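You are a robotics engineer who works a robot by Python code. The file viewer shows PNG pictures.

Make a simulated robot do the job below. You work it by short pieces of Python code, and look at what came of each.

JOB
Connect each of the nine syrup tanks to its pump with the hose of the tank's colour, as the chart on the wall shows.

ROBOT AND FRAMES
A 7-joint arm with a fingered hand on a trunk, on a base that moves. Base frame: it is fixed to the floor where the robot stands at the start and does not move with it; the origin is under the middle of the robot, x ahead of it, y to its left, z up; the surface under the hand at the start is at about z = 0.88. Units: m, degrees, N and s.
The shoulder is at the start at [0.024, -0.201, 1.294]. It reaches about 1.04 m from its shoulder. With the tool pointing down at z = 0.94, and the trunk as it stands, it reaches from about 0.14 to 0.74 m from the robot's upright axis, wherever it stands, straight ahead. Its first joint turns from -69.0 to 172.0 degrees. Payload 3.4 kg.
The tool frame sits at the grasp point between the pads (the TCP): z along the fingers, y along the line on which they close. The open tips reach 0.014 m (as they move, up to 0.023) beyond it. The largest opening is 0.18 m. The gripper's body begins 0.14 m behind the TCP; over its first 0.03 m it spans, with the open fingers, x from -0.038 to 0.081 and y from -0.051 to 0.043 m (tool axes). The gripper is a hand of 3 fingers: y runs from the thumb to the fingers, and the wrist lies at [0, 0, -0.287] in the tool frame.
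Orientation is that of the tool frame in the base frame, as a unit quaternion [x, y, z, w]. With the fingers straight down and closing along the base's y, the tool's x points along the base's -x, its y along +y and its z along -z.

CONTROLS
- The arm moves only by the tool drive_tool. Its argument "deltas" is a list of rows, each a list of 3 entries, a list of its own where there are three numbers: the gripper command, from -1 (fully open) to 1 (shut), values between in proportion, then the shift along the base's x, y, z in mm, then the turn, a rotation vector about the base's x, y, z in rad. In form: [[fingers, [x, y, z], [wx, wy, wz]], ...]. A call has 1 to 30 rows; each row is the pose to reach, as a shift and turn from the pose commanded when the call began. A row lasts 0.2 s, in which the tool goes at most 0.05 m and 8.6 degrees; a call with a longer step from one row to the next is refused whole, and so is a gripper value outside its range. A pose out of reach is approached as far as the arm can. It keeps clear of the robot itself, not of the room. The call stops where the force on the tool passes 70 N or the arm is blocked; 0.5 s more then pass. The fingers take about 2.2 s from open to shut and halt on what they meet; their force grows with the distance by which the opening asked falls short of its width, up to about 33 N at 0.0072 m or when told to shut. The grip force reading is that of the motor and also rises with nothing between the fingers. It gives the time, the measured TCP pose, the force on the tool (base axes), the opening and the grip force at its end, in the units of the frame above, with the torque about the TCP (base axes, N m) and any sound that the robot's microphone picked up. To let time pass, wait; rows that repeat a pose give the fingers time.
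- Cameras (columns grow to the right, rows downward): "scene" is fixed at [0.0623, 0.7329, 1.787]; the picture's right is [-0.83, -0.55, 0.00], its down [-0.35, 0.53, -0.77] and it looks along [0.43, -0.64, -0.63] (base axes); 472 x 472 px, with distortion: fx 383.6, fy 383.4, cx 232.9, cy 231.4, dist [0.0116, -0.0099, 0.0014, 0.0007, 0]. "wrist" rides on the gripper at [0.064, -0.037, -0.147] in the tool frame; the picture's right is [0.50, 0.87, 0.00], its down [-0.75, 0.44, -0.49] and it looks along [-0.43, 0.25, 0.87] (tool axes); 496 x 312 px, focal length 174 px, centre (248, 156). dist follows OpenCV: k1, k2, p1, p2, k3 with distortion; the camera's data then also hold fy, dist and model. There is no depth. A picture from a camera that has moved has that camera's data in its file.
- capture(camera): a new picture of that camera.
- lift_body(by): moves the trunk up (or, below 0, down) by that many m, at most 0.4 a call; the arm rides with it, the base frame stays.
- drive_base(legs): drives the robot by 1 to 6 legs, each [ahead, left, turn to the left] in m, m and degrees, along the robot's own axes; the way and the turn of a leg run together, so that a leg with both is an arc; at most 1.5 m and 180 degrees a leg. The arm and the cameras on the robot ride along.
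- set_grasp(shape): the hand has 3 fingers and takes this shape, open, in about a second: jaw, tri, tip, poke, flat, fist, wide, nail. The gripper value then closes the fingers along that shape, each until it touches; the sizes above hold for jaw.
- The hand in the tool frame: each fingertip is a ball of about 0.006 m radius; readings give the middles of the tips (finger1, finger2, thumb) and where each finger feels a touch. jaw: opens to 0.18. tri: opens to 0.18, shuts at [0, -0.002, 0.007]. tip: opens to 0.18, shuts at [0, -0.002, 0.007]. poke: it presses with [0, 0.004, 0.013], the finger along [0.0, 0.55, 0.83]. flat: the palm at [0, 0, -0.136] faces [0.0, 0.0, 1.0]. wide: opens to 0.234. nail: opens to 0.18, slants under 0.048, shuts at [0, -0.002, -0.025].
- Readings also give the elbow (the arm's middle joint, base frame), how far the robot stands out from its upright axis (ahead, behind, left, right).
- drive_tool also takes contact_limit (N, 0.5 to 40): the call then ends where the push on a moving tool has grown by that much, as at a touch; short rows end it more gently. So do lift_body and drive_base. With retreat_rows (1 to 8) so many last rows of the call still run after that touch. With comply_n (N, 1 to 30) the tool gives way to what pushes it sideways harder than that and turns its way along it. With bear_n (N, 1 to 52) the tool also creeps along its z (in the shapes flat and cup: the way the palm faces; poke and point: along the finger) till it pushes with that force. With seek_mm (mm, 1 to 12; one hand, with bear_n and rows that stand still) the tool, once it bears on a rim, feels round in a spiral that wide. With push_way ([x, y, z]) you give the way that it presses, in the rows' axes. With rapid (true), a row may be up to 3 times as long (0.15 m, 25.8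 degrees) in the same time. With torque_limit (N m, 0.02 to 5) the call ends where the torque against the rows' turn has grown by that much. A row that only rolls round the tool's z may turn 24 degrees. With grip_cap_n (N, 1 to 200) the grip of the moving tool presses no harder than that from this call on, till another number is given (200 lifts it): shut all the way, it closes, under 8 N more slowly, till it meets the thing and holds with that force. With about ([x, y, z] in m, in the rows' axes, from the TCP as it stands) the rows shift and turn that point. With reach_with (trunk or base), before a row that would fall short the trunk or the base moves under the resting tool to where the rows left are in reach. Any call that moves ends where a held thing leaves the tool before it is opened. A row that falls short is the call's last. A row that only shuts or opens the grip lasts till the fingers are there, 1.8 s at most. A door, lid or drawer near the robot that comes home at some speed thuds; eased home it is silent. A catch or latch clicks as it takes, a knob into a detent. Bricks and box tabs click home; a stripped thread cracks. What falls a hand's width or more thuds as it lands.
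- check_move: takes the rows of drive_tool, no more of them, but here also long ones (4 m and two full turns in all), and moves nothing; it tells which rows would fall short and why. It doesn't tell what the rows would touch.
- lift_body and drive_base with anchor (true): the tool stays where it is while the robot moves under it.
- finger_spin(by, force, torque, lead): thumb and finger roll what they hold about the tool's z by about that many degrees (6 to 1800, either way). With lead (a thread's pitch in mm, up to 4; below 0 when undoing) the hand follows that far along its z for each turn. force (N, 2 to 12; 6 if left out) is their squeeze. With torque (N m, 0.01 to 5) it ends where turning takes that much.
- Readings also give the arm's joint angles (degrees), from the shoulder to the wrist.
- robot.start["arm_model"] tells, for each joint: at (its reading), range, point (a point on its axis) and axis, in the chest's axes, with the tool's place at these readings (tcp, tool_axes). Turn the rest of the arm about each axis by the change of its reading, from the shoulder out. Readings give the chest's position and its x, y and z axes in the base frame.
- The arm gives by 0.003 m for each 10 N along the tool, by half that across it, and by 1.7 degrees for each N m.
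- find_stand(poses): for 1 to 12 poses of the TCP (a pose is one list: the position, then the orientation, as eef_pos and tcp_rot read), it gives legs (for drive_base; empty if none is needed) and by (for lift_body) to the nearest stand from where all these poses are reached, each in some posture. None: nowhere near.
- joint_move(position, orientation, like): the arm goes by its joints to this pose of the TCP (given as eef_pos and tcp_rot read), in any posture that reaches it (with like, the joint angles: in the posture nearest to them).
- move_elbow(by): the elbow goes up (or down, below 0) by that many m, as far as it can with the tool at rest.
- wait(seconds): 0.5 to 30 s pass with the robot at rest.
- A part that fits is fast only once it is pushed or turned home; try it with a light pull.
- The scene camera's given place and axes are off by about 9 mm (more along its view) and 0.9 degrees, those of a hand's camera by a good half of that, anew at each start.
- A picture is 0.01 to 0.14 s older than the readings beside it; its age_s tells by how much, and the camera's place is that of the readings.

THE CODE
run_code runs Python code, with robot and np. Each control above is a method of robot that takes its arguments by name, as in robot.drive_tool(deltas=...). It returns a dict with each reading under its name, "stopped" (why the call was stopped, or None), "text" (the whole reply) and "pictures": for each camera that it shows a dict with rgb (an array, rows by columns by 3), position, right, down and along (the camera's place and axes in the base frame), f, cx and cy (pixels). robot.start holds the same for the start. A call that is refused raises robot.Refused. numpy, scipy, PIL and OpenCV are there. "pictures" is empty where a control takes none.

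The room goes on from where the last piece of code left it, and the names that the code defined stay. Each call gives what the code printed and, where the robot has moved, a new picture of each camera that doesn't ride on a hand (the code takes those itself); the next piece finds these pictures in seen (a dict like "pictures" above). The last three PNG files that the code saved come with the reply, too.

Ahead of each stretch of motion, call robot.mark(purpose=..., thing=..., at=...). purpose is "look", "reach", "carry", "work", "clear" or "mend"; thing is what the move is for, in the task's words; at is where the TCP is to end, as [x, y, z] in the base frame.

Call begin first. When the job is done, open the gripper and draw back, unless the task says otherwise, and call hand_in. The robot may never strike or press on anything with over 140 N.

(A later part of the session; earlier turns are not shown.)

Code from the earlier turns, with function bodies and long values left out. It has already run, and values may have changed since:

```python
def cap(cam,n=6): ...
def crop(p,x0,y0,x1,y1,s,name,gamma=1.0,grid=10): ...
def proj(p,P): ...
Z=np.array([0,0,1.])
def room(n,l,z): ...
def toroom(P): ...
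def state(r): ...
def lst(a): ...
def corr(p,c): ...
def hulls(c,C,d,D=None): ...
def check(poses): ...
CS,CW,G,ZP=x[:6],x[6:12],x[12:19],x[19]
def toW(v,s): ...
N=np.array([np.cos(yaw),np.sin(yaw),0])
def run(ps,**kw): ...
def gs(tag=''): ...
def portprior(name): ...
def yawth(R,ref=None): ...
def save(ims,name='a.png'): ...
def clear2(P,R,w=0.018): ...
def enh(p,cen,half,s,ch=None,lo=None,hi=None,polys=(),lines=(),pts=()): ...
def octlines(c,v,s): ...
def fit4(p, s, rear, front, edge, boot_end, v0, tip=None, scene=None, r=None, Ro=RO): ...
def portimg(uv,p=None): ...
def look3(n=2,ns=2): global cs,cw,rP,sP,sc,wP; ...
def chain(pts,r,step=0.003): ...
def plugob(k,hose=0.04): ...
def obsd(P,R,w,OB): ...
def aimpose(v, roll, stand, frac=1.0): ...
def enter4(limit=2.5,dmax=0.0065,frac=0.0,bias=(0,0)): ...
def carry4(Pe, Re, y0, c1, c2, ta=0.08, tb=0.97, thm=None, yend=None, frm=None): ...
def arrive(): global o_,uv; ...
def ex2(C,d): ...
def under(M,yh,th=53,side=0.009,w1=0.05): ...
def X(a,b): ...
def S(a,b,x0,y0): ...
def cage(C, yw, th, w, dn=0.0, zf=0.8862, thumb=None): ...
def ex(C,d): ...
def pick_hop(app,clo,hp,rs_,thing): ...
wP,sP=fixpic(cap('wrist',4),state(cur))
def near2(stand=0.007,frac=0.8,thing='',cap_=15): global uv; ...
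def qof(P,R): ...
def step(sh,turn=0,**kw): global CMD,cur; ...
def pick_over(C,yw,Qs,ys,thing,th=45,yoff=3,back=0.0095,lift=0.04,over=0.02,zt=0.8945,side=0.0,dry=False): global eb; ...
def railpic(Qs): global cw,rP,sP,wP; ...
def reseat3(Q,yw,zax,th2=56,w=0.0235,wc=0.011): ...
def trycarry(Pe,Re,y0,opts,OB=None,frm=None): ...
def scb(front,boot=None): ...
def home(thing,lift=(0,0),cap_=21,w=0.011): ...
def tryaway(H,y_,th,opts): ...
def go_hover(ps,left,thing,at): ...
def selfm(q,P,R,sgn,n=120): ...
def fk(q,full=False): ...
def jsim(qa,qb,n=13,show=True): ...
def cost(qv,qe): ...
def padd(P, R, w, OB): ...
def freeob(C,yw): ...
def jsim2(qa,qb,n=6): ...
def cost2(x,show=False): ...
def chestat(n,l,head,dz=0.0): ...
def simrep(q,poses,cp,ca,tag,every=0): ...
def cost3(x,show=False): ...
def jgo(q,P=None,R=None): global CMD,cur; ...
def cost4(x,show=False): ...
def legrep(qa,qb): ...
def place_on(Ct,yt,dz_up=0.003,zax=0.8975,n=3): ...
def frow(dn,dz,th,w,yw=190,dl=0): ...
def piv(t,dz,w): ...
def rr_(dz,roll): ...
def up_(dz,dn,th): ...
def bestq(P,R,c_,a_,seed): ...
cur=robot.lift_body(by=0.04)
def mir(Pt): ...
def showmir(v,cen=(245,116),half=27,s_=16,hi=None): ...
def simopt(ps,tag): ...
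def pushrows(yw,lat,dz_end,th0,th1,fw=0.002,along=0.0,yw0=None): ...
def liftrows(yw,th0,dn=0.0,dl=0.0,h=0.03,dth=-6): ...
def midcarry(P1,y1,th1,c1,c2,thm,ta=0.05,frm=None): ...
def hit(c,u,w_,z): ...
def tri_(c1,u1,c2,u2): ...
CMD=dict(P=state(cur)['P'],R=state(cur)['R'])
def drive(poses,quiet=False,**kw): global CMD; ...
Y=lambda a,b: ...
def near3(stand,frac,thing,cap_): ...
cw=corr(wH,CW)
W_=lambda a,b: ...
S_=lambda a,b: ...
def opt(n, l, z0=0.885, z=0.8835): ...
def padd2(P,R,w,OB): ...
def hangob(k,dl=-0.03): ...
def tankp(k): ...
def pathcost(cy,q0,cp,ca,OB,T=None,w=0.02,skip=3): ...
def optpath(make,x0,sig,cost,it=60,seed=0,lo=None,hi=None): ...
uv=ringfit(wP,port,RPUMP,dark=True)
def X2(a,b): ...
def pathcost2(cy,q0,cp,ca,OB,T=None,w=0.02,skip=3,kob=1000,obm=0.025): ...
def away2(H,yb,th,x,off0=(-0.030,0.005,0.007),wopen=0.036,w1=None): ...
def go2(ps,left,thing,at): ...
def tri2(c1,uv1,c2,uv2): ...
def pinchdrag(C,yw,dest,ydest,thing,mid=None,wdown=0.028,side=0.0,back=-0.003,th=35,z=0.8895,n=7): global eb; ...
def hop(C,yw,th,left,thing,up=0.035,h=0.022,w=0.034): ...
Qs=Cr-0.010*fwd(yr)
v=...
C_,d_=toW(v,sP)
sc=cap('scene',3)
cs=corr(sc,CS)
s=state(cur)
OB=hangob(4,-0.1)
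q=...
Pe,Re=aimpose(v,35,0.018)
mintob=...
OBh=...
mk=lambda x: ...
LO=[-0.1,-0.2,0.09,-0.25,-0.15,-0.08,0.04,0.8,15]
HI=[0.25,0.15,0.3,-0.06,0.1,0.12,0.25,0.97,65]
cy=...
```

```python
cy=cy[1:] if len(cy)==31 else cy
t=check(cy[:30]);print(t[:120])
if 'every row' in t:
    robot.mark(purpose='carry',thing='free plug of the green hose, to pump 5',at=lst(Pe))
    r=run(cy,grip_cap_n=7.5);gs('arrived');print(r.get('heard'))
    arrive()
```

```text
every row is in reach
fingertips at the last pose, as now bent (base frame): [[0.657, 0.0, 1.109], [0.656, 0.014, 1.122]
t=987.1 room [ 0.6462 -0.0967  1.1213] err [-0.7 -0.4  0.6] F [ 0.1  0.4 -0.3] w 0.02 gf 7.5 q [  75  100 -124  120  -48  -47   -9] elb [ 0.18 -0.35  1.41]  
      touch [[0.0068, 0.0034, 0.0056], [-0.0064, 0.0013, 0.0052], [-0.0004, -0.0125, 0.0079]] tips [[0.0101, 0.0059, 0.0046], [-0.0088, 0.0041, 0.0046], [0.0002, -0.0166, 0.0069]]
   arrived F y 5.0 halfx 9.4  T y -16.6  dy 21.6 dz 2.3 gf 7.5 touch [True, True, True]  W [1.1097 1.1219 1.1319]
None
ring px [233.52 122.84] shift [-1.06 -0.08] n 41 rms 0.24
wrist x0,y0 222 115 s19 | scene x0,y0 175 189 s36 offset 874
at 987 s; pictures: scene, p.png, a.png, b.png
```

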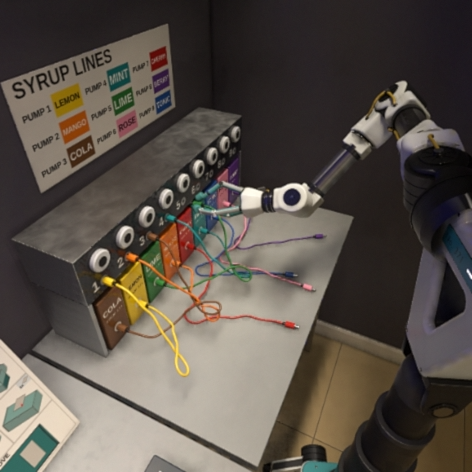

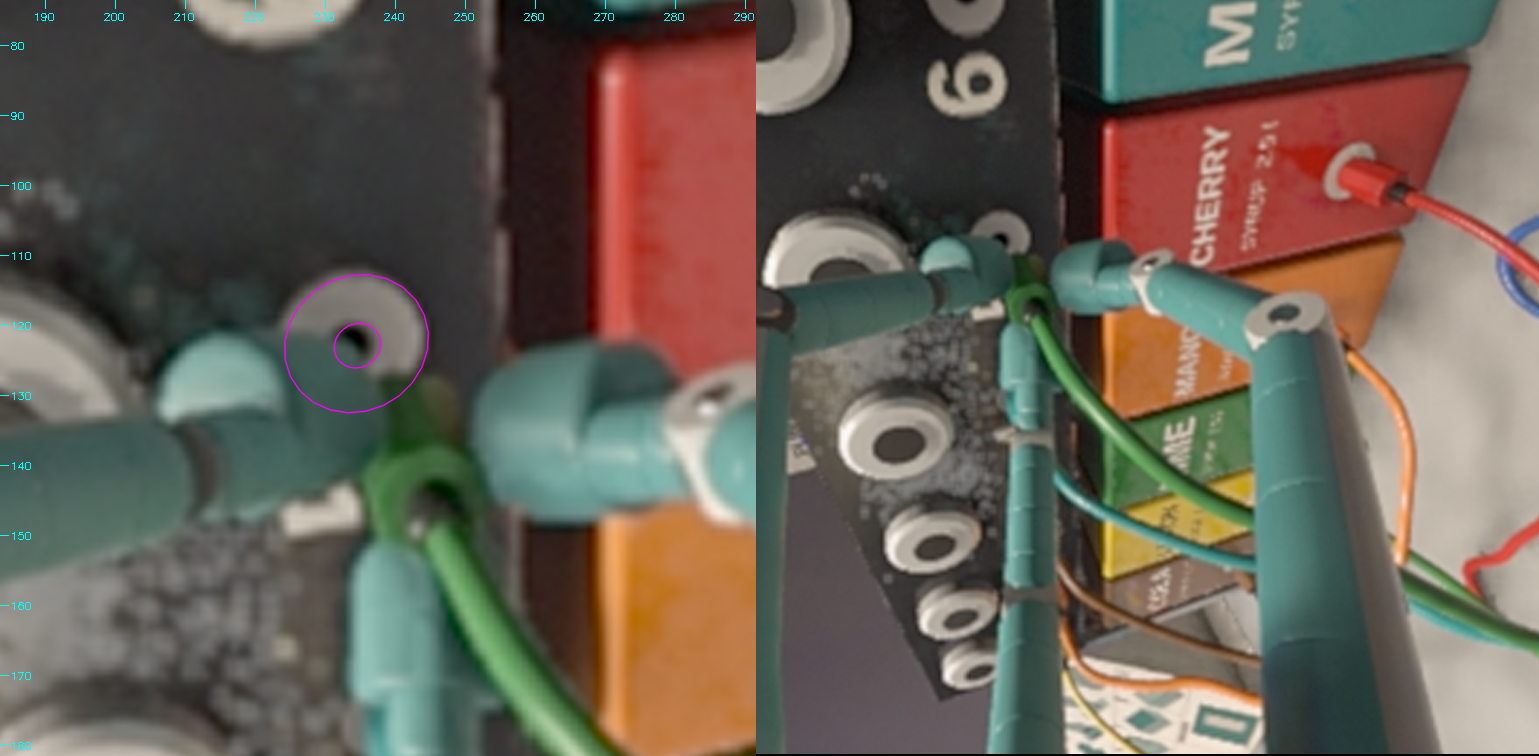

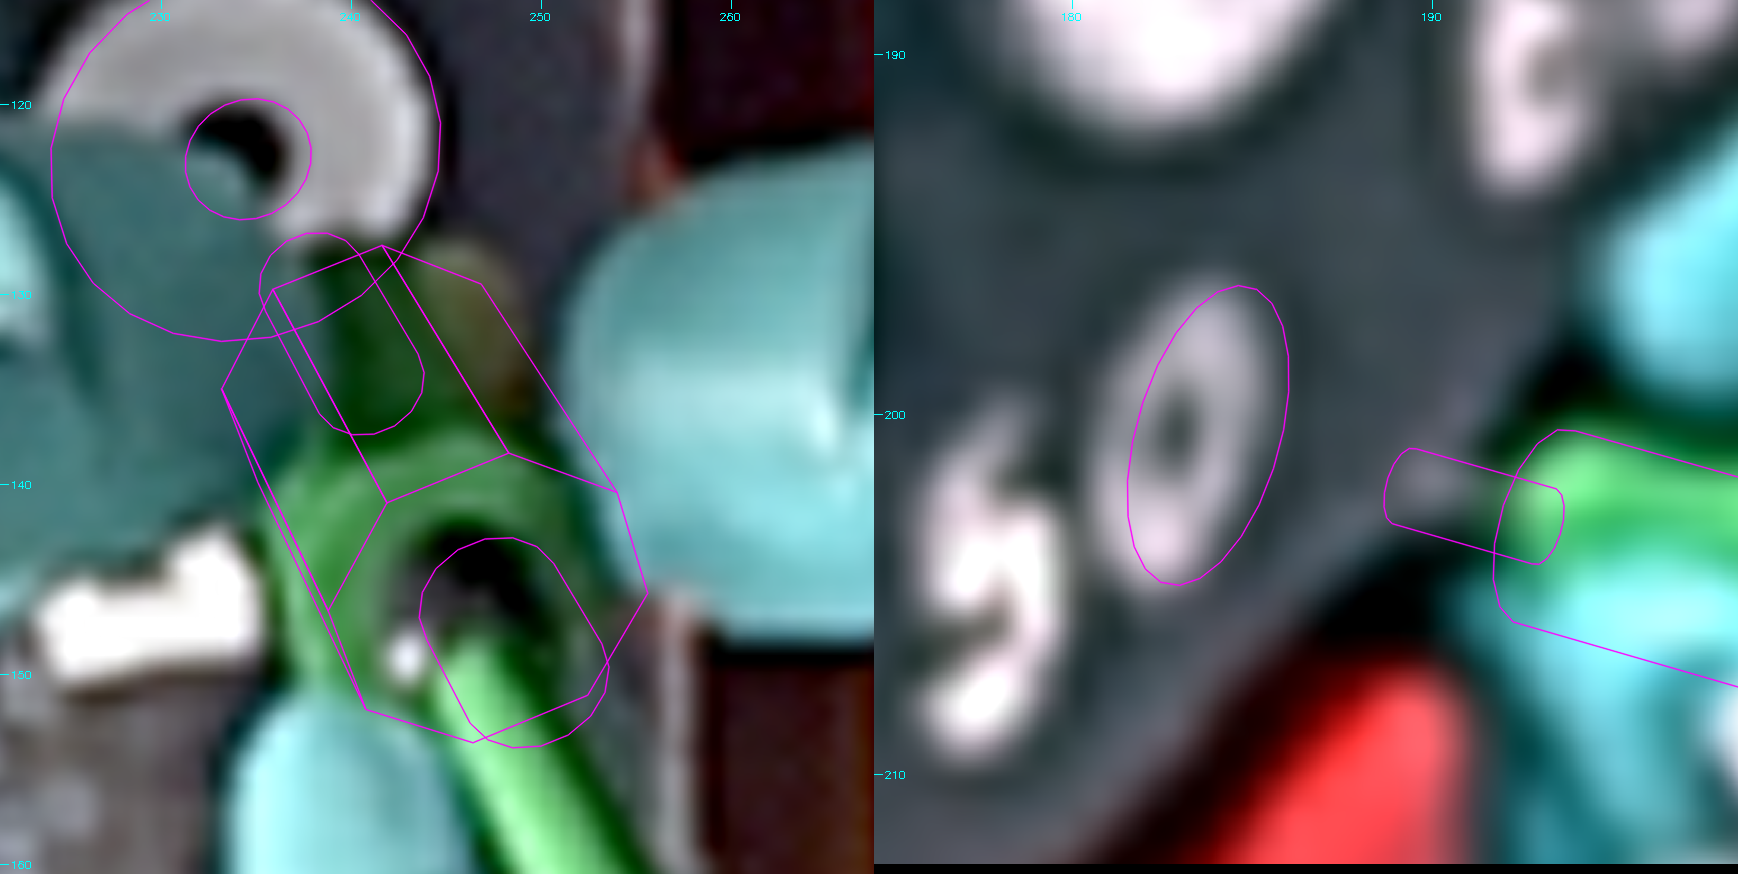

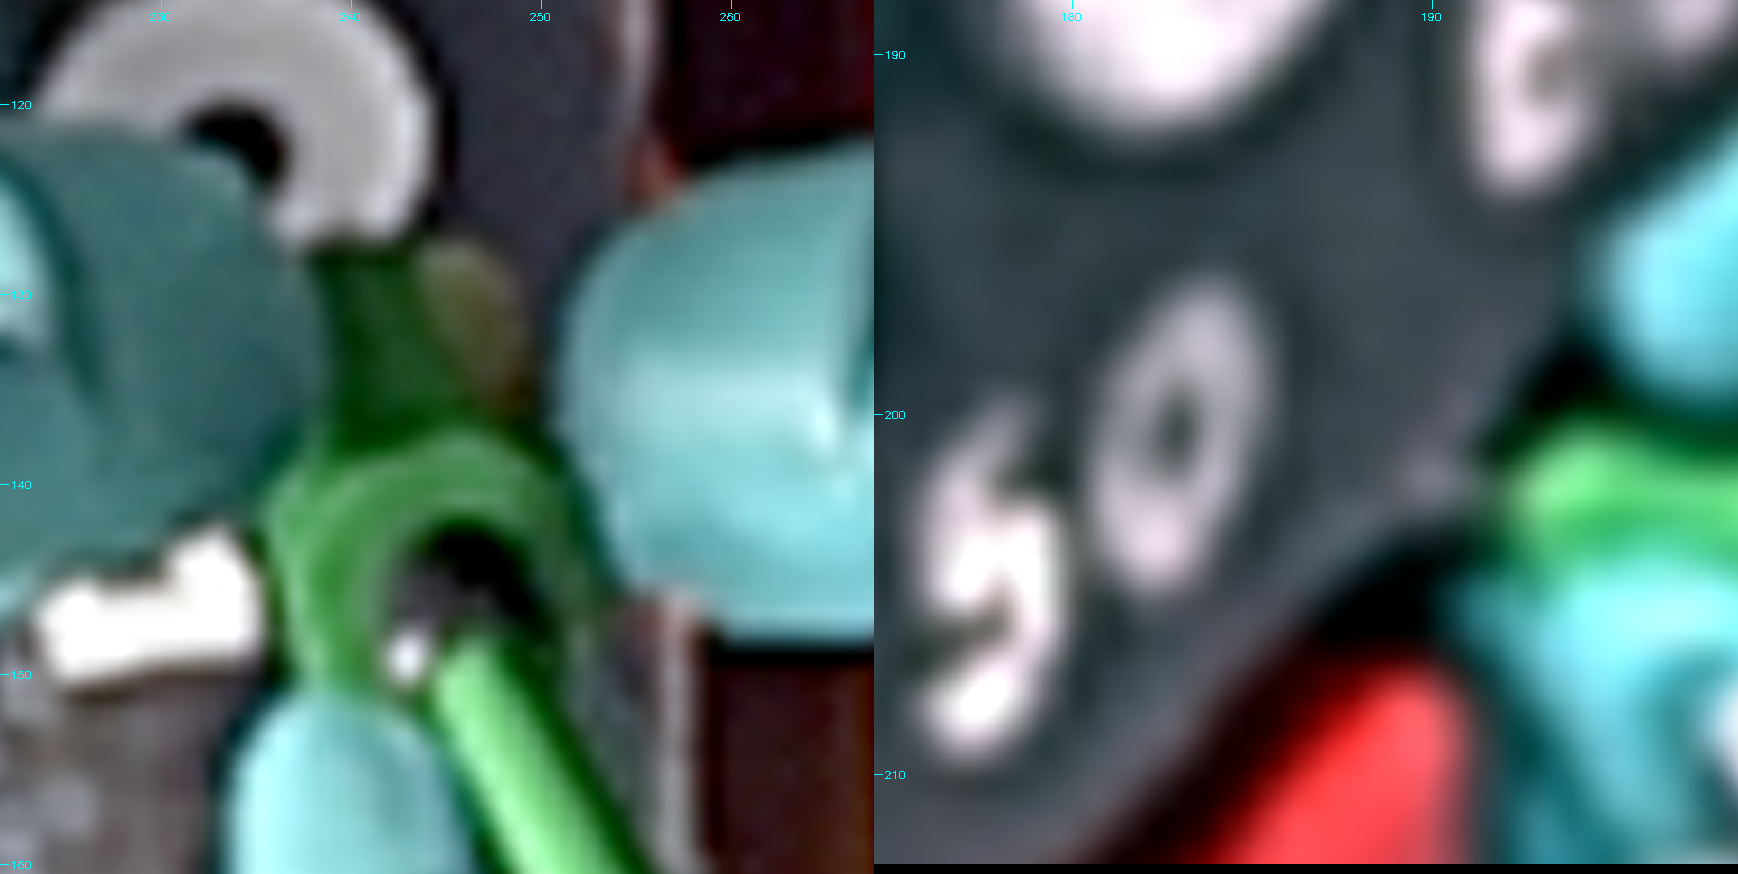

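```python
port=portimg(uv);print(toroom(port))
RS=np.array(S(1178,432,175,189));o_=RS-proj(cs,port)[0];print(o_)
v=fit4(wP,sP,{0:X(268,540),1:X(335,462),2:X(465,423),3:X(560,462),4:X(608,570)},{2:X(405,232),3:X(497,255)},[X(277,600),X(297,680),X(530,350)],X(478,690),v,scene=scb(S(1540,518,175,189)))
q=dict(wP);q['rgb']=255*(wP['rgb']/255)**0.55;C_,d_=toW(v,sP);cc=proj(cs,C_)[0]
save([enh(q,(245,138),23,19,lines=octlines(cw,v,sP),polys=hulls(cw,C_,d_)[1:]),enh(sc,cc,14,31,polys=[h+o_ for h in hulls(cs,C_,d_)])],'a.png');save([enh(sc,cc,14,31)],'b.png');print(int(cc[0]-14),int(cc[1]-14))
```

```text
[ 0.704  -0.096   1.1216]
[-0.7131  0.2504]
v [  0.0001  -0.0053   0.0112  79.9931  -1.4538 -45.6068] sd [0.4 0.3 1.1 0.9 0.9 1.7] 
res [ 0.   2.6 -0.3 -0.3 -0.5 -0.2  1.4  1.2 -0.5  1.2 -1.  -2.   0.2  1.4  0.4  1.5  0.1 -1.3 -2.6 -0.2  0.8 -0.9 -0.4 -0.1  1.7]
along [-8.6 -7.9 -2.2] above [-9.9 -8.1 11.9] side [  8.5 -10.3  -1.2] tip px [240.  128.1] dir [ 0.99   0.031 -0.137] tip rel [-20.1  -1.6  -3.2]
183 189
at 987 s; pictures: a.png, b.png
```

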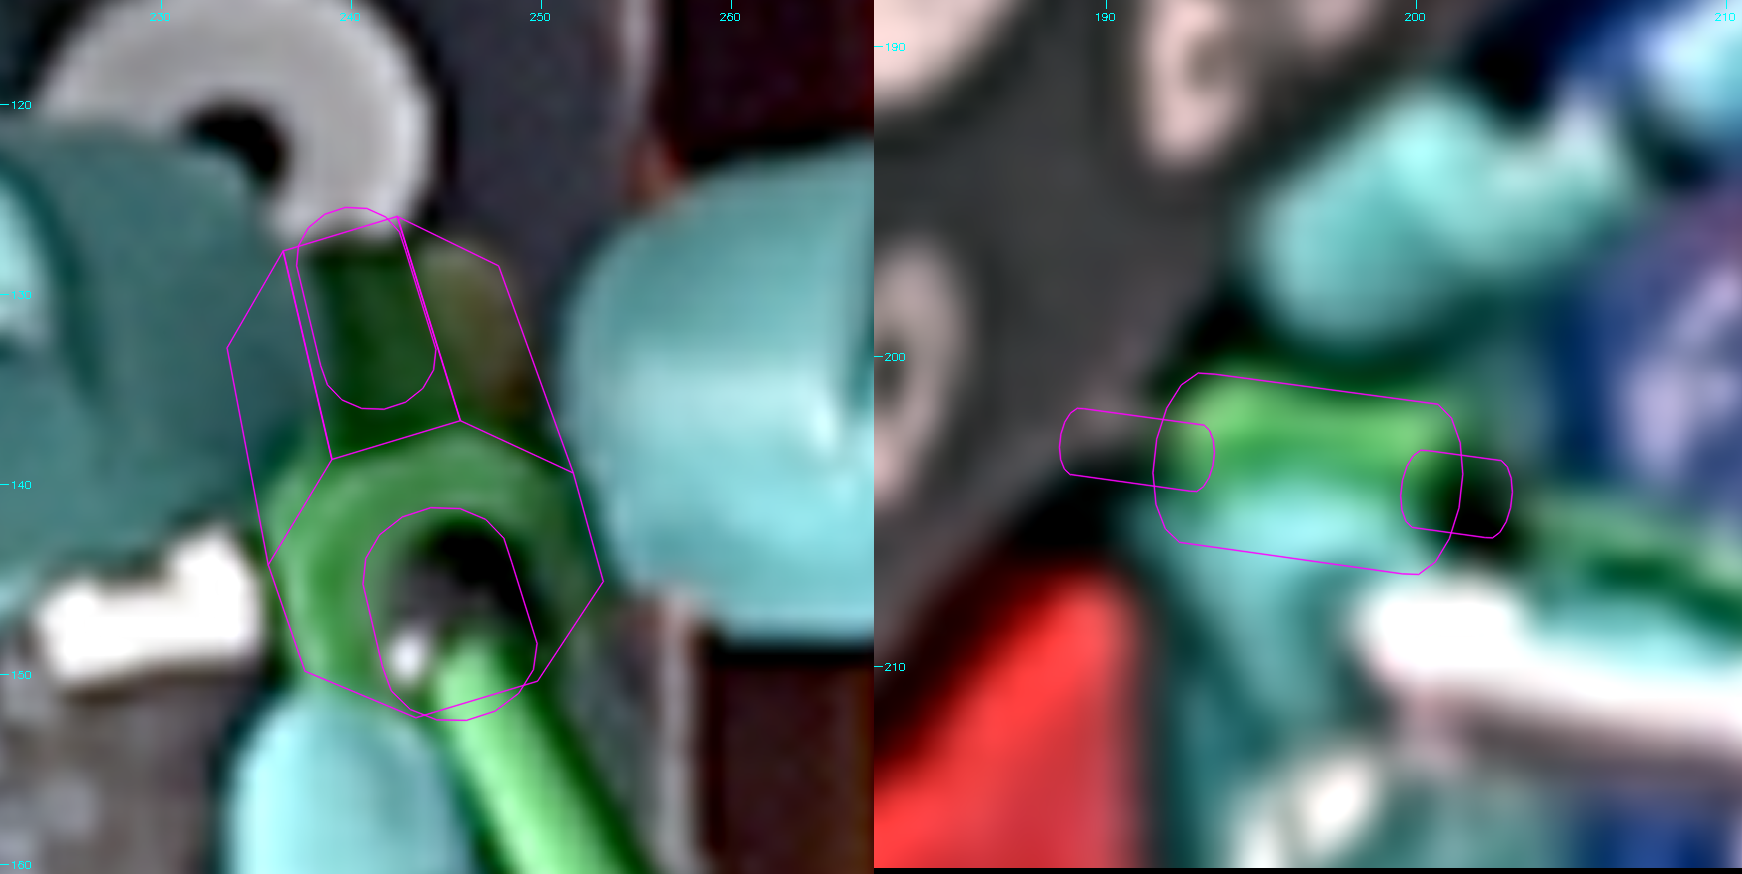

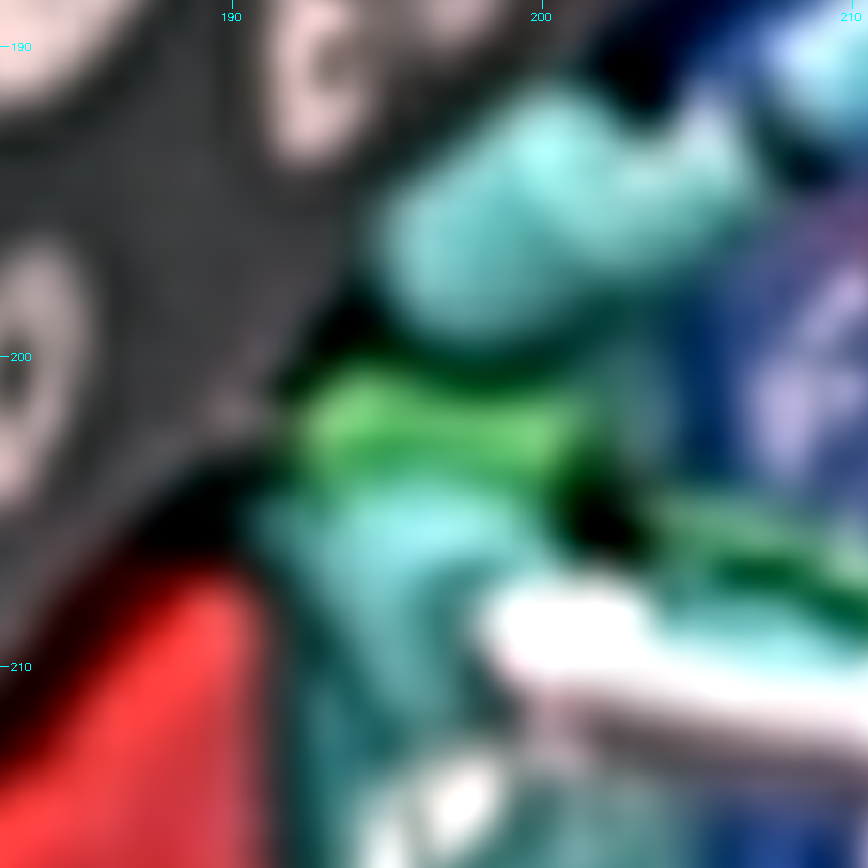

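```python
v=fit4(wP,sP,{0:X(272,530),1:X(338,462),2:X(467,425),3:X(562,468),4:X(608,575)},{2:X(405,238),3:X(497,262)},[X(279,600),X(299,680),X(530,350)],X(482,690),v,scene=scb(S(1540,508,175,189),(201.8,205.0)))
near2(0.008,0.8,'green plug into pump 5',cap_=11)
```

```text
v [  0.0001  -0.0053   0.0108  79.8519  -2.2875 -44.3776] sd [0.4 0.3 0.9 0.9 0.9 1.7] 
res [-0.2  3.5 -0.1 -0.4 -0.1 -0.4  1.6  0.8 -0.4  1.1 -0.9 -2.2  0.1  1.5  0.3  1.3  0.2 -1.4 -2.6 -0.   1.3 -0.7 -1.1 -1.  -0.4 -0.1  1.7]
along [-8.4 -7.3 -1.8] above [-9.9 -8.1 11.8] side [  8.5 -10.4  -1.2] tip px [239.7 128.5] dir [ 0.991  0.041 -0.127] tip rel [-20.5  -1.3  -2.8]
t=988.0 room [ 0.6585 -0.0946  1.12  ] err [-0.9 -0.8  0.3] F [-0.7 -0.4 -0.7] w 0.0202 gf 11.5 q [  74   94 -127  116  -52  -56   -4] elb [ 0.22 -0.34  1.4 ]  
      touch [[0.0055, 0.0028, 0.0051], [-0.006, 0.0009, 0.005], [-0.0001, -0.0119, 0.0069]] tips [[0.0089, 0.0061, 0.0056], [-0.0088, 0.0041, 0.0046], [0.0002, -0.0166, 0.0069]]
   near F y 5.1 halfx 8.9  T y -16.6  dy 21.7 dz 1.8 gf 11.5 touch [True, True, True]  W [1.109  1.121  1.1318]
ring px [239.53 125.36] shift [ 0.66 -0.03] n 38 rms 0.08
wrist x0,y0 222 115 s19 | scene x0,y0 175 189 s36 offset 874
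at 988 s; pictures: scene, p.png, a.png, b.png
```

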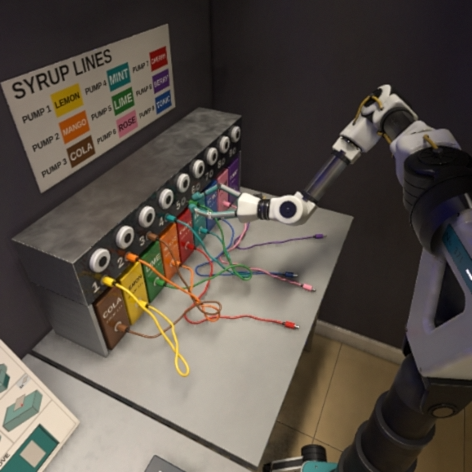

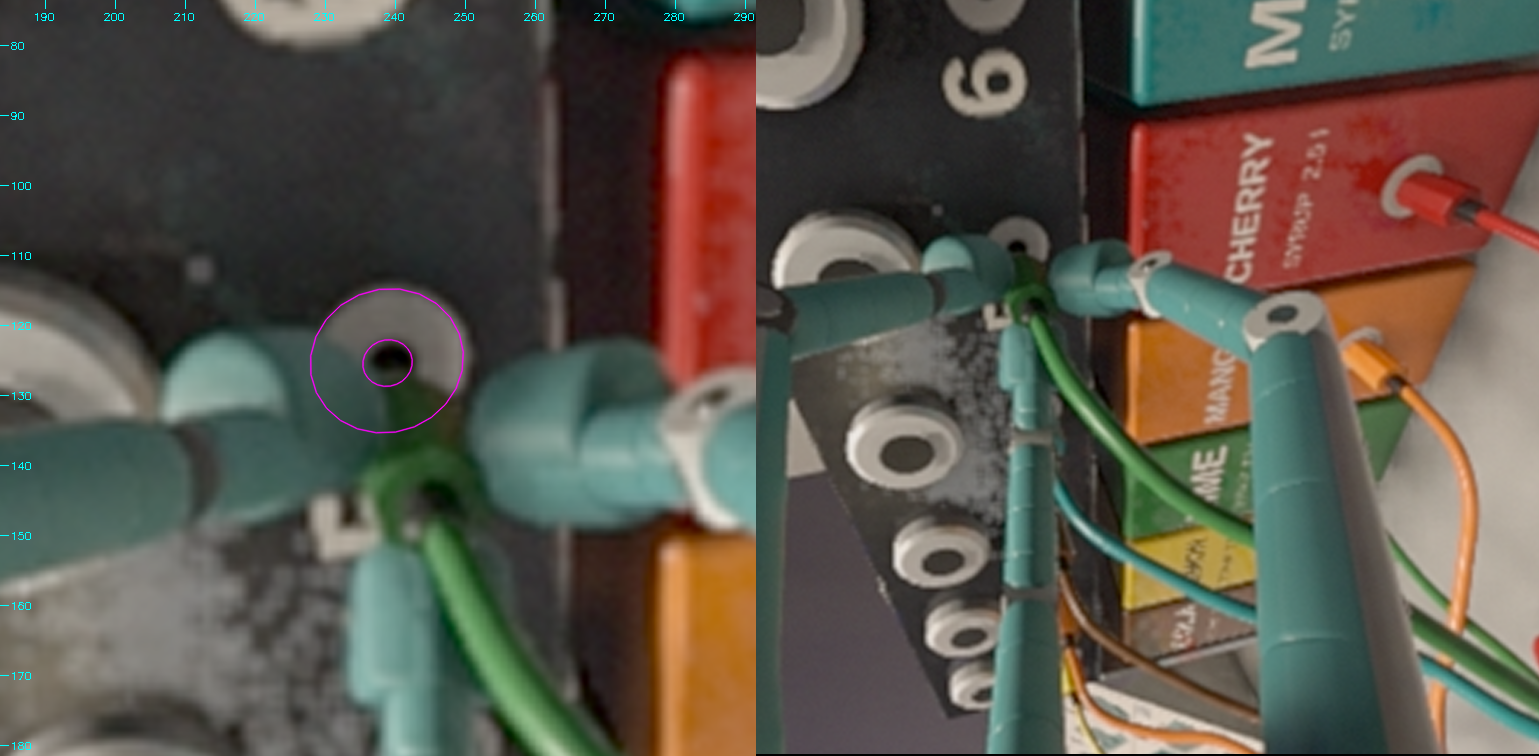

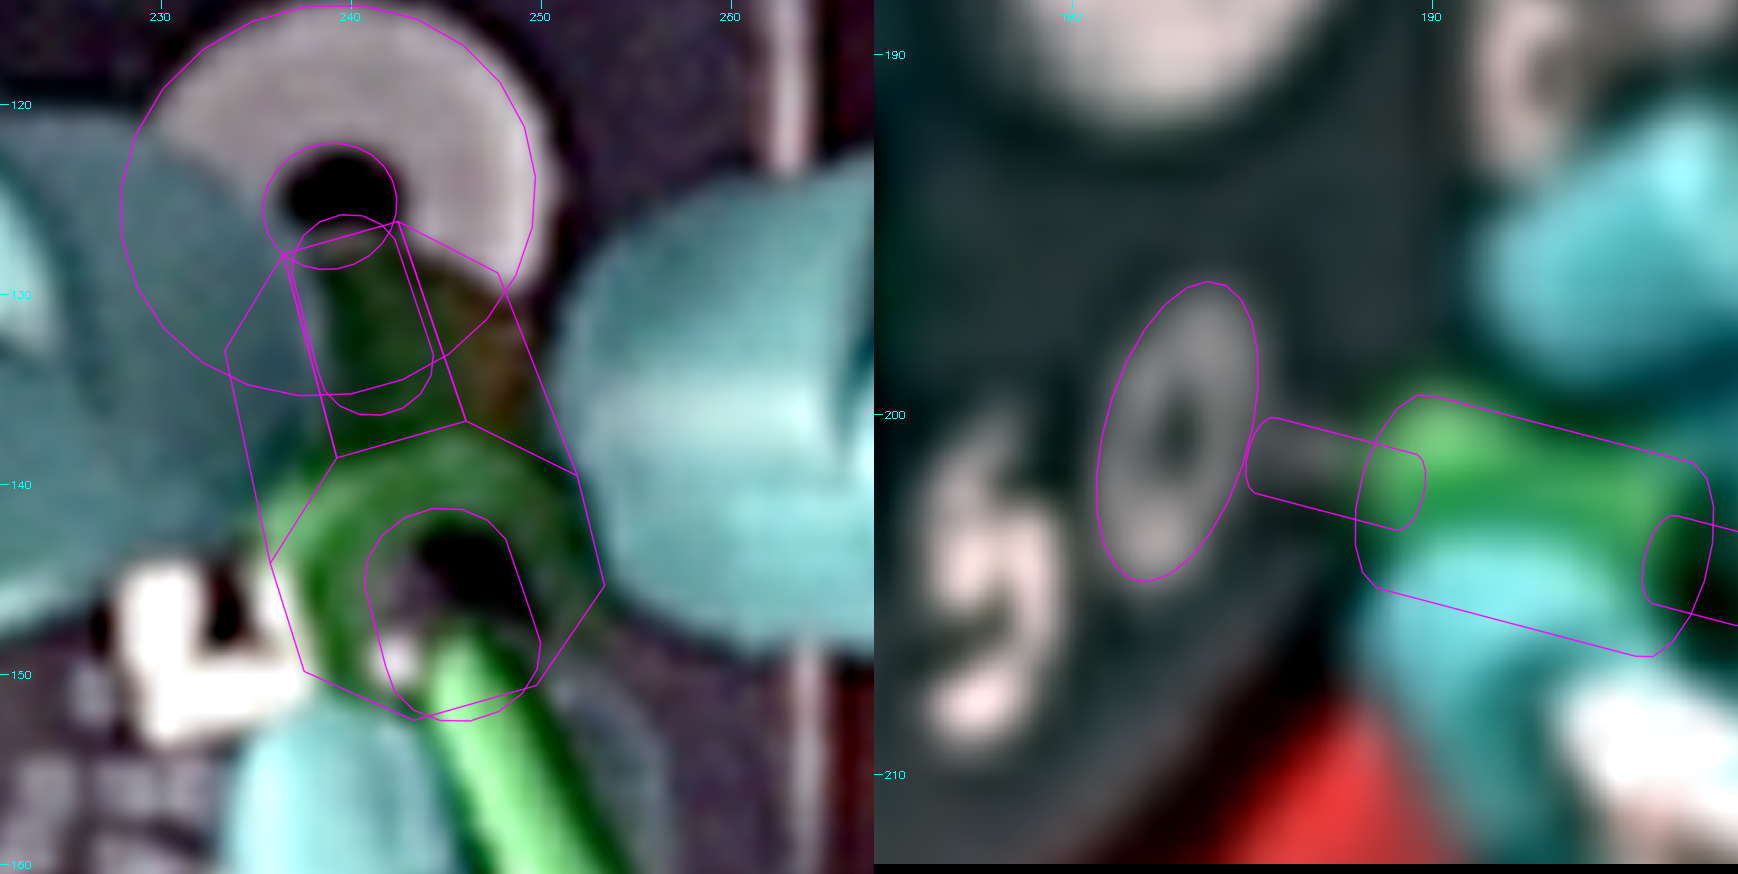

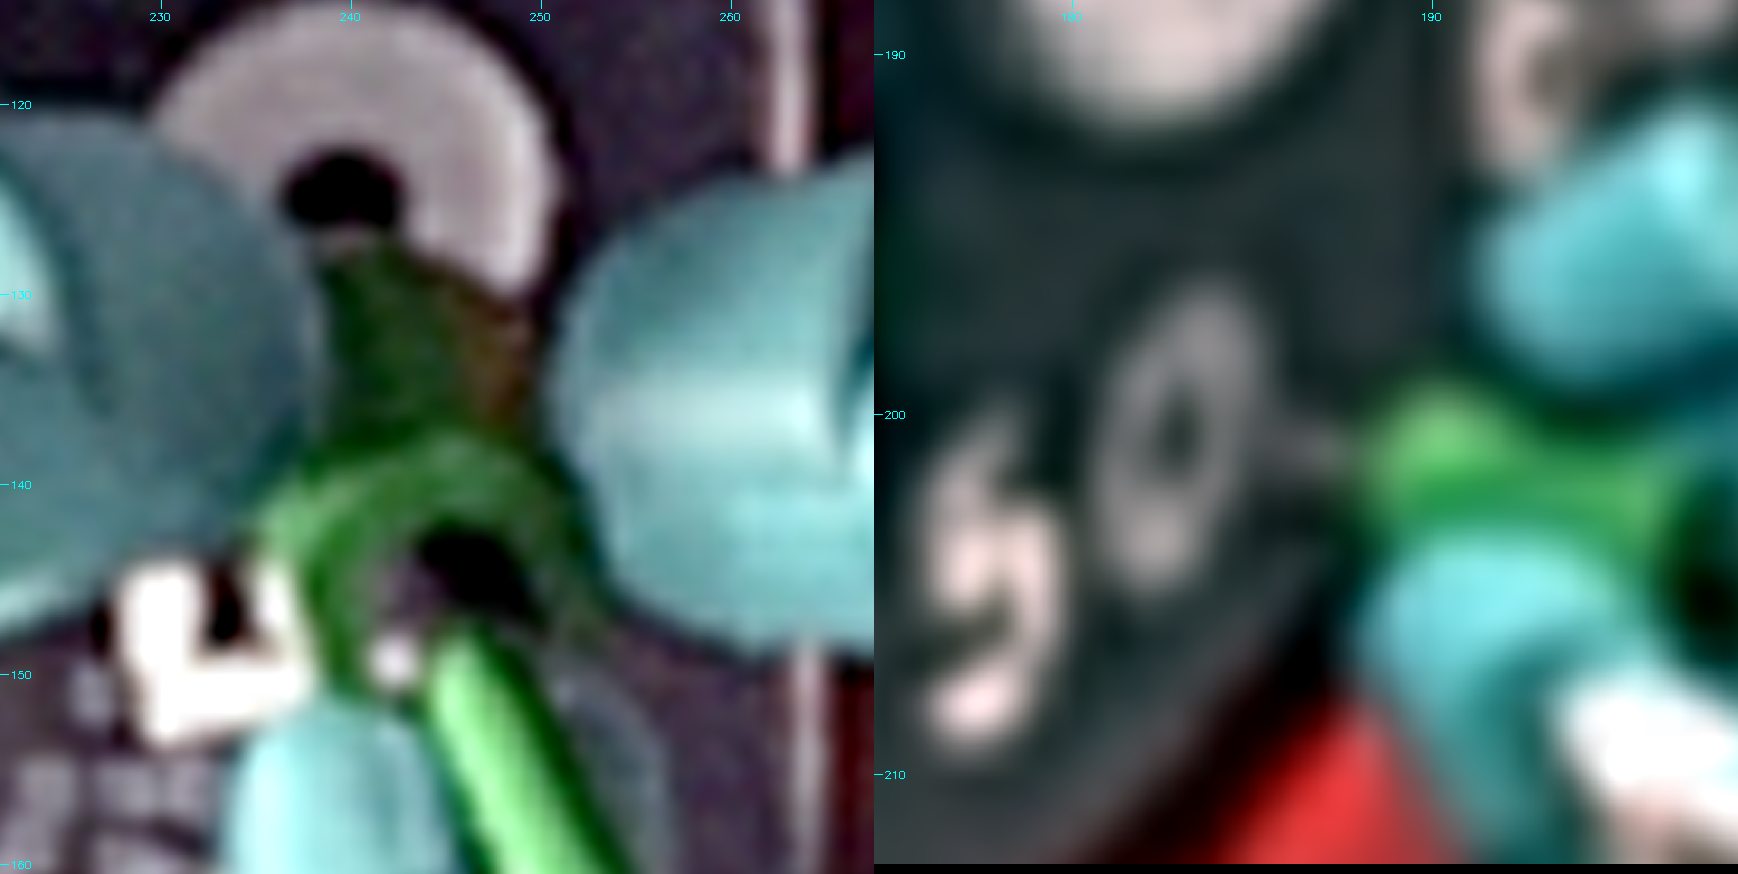

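```python
port=portimg(uv);print(toroom(port))
o_=np.array(S(1178,434,175,189))-proj(cs,port)[0]
v=fit4(wP,sP,{0:X(262,535),1:X(335,465),2:X(467,428),3:X(562,475),4:X(608,590)},{2:X(393,250),3:X(505,297)},[X(285,600),X(312,680),X(535,370)],X(478,690),v,tip=X(352,280),scene=scb(S(1392,480,175,189),S(1708,575,175,189)))
robot.mark(purpose='work',thing='green plug into pump 5',at=lst(CMD['P']+0.022*N))
dep=enter4(frac=0.5)
look3(1,2)
```

```text
[ 0.704  -0.0959  1.1209]
v [ -0.0007  -0.0048   0.0115  80.9508  -3.4096 -43.1725] sd [0.4 0.2 0.9 0.6 0.6 1.5] 
res [ 0.8  3.   0.3 -0.6  0.  -0.3  1.5  0.9 -0.7  0.5  1.2 -1.7 -0.6 -0.7 -0.7  0.1  0.4 -1.4 -2.5 -0.4  0.9 -0.1  0.7 -0.6 -0.5 -0.9 -0.1 -0.1  1.7]
along [-8.1 -7.7 -2.7] above [-9.9 -7.7 12.3] side [ 8.  -9.7 -0.4] tip px [239.9 129.6] dir [ 0.999  0.036 -0.026] tip rel [-7.9  1.7  0.9]
t=989.9 room [ 0.6733 -0.0945  1.1186] err [ 0.8 -0.2 -0.1] F [-1.4  0.9 -0.9] w 0.0199 gf 11.2 q [  74   92 -127  114  -50  -58   -4] elb [ 0.23 -0.33  1.4 ] STOP stopped in row 5: the force on the tool changed by as much as was asked; th 
      touch [[0.0063, 0.0025, 0.0037], [-0.0061, 0.0007, 0.0051], [-0.0001, -0.0122, 0.0075]] tips [[0.0089, 0.0061, 0.0056], [-0.0088, 0.0041, 0.0046], [0.0002, -0.0166, 0.0069]]
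in [ 7.4  0.3 -0.3]
   entered F y 5.1 halfx 8.9  T y -16.6  dy 21.7 dz 1.8 gf 11.2 touch [True, True, True]  W [1.1076 1.1196 1.1305]
at 990 s; pictures: scene, p.png, a.png
```

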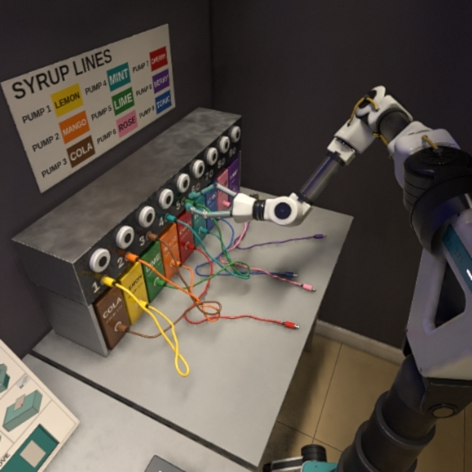

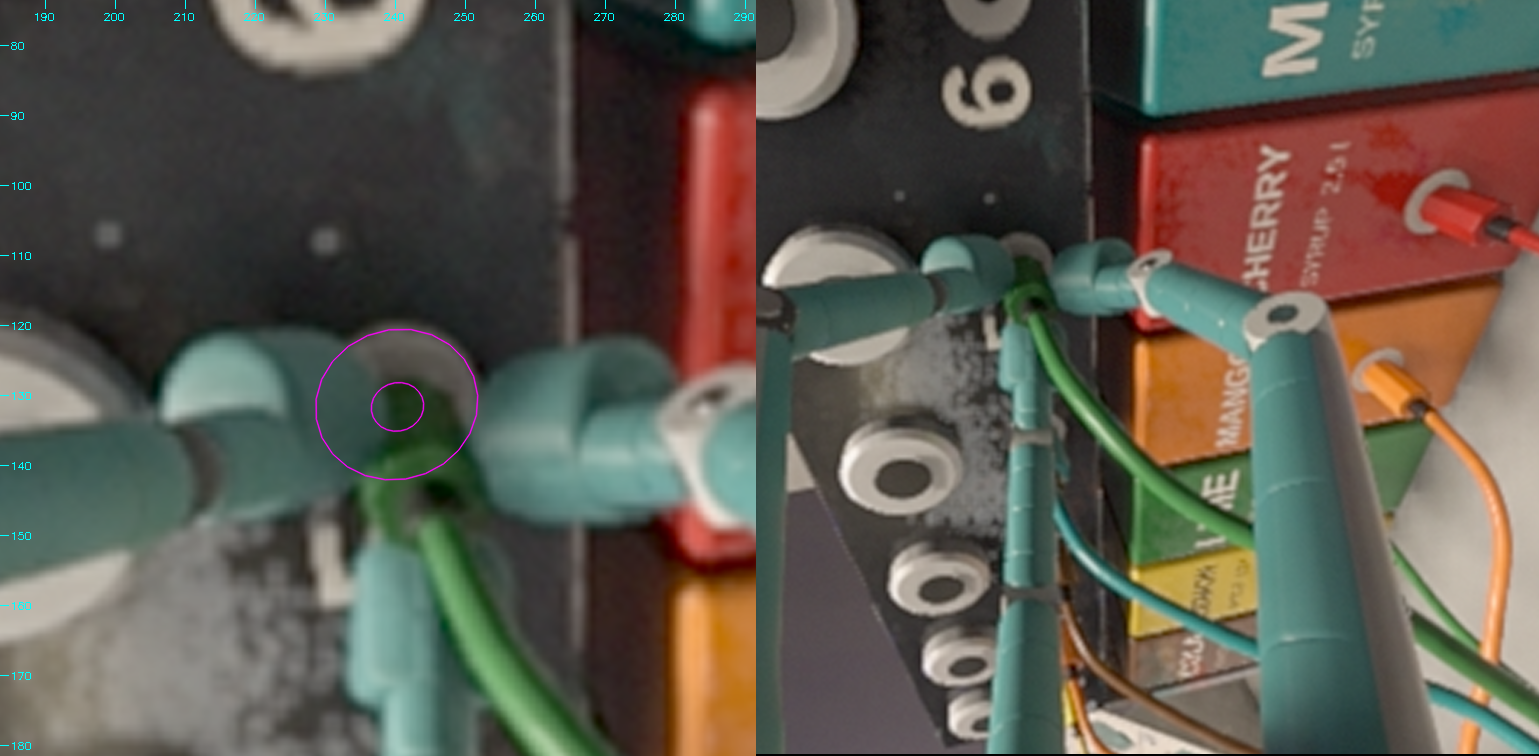

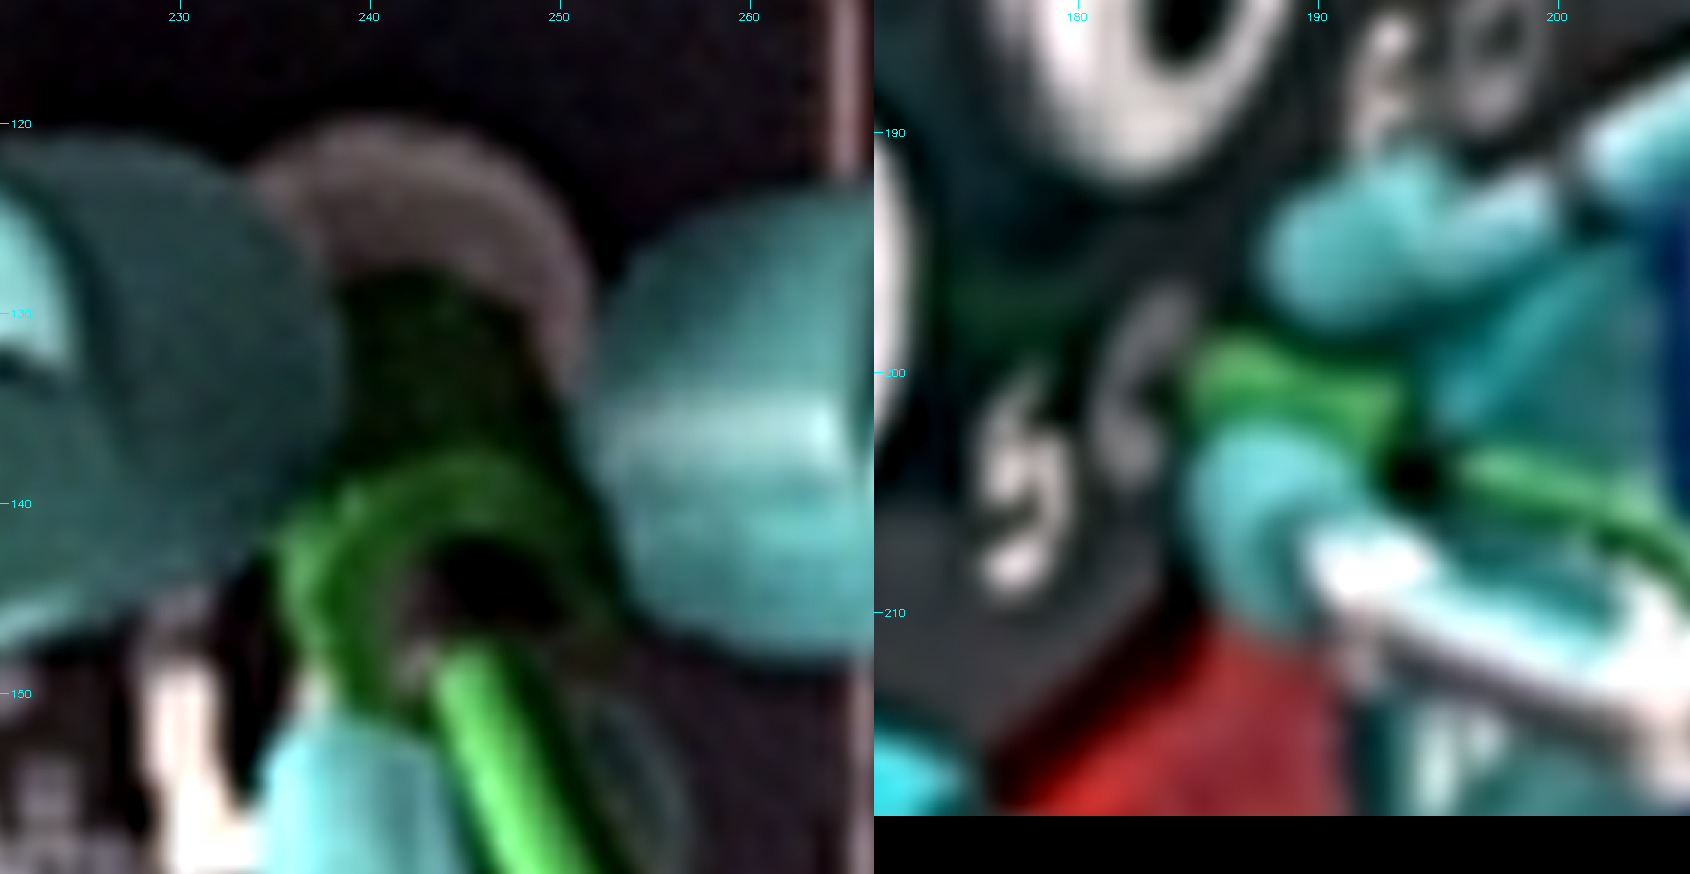

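```python
robot.mark(purpose='work',thing='green plug pressed into pump 5',at=lst(CMD['P']+0.008*N))
sn=home('green plug in pump 5',cap_=19,w=0.004);print(sn)
```

```text
clear [[0.0157, 0.0172], [0.0134, 0.0157], [0.0104, 0.0141], [0.0074, 0.0123], [0.0044, 0.0108]]
t=991.8 room [ 0.685  -0.0936  1.1183] err [-7.4  0.7 -0.4] F [-12.2  -0.2   0.2] w 0.0219 gf 19.2 q [  74   91 -126  112  -49  -56   -4] elb [ 0.24 -0.33  1.4 ]  HEARD snap
      touch [[0.0063, 0.0025, 0.0038], [-0.0062, 0.0006, 0.0042], [0.0003, -0.0122, 0.0064]] tips [[0.0076, 0.0055, 0.0035], [-0.0088, 0.0038, 0.0039], [0.0002, -0.0146, 0.0062]]
fingers went [11.8  0.9 -0.3] snap
   pressed F y 4.7 halfx 8.2  T y -14.6  dy 19.2 dz 2.5 gf 19.2 touch [True, True, True]  W [1.1089 1.1197 1.1287]
pull: F [3.4 1.6 0.3] went back mm 1.9 None None
   pulled F y 4.2 halfx 8.6  T y -15.8  dy 20.0 dz 1.8 gf 19.7 touch [True, True, True]  W [1.1086 1.1192 1.1293]
True
at 993 s; pictures: scene, p.png, a.png
```

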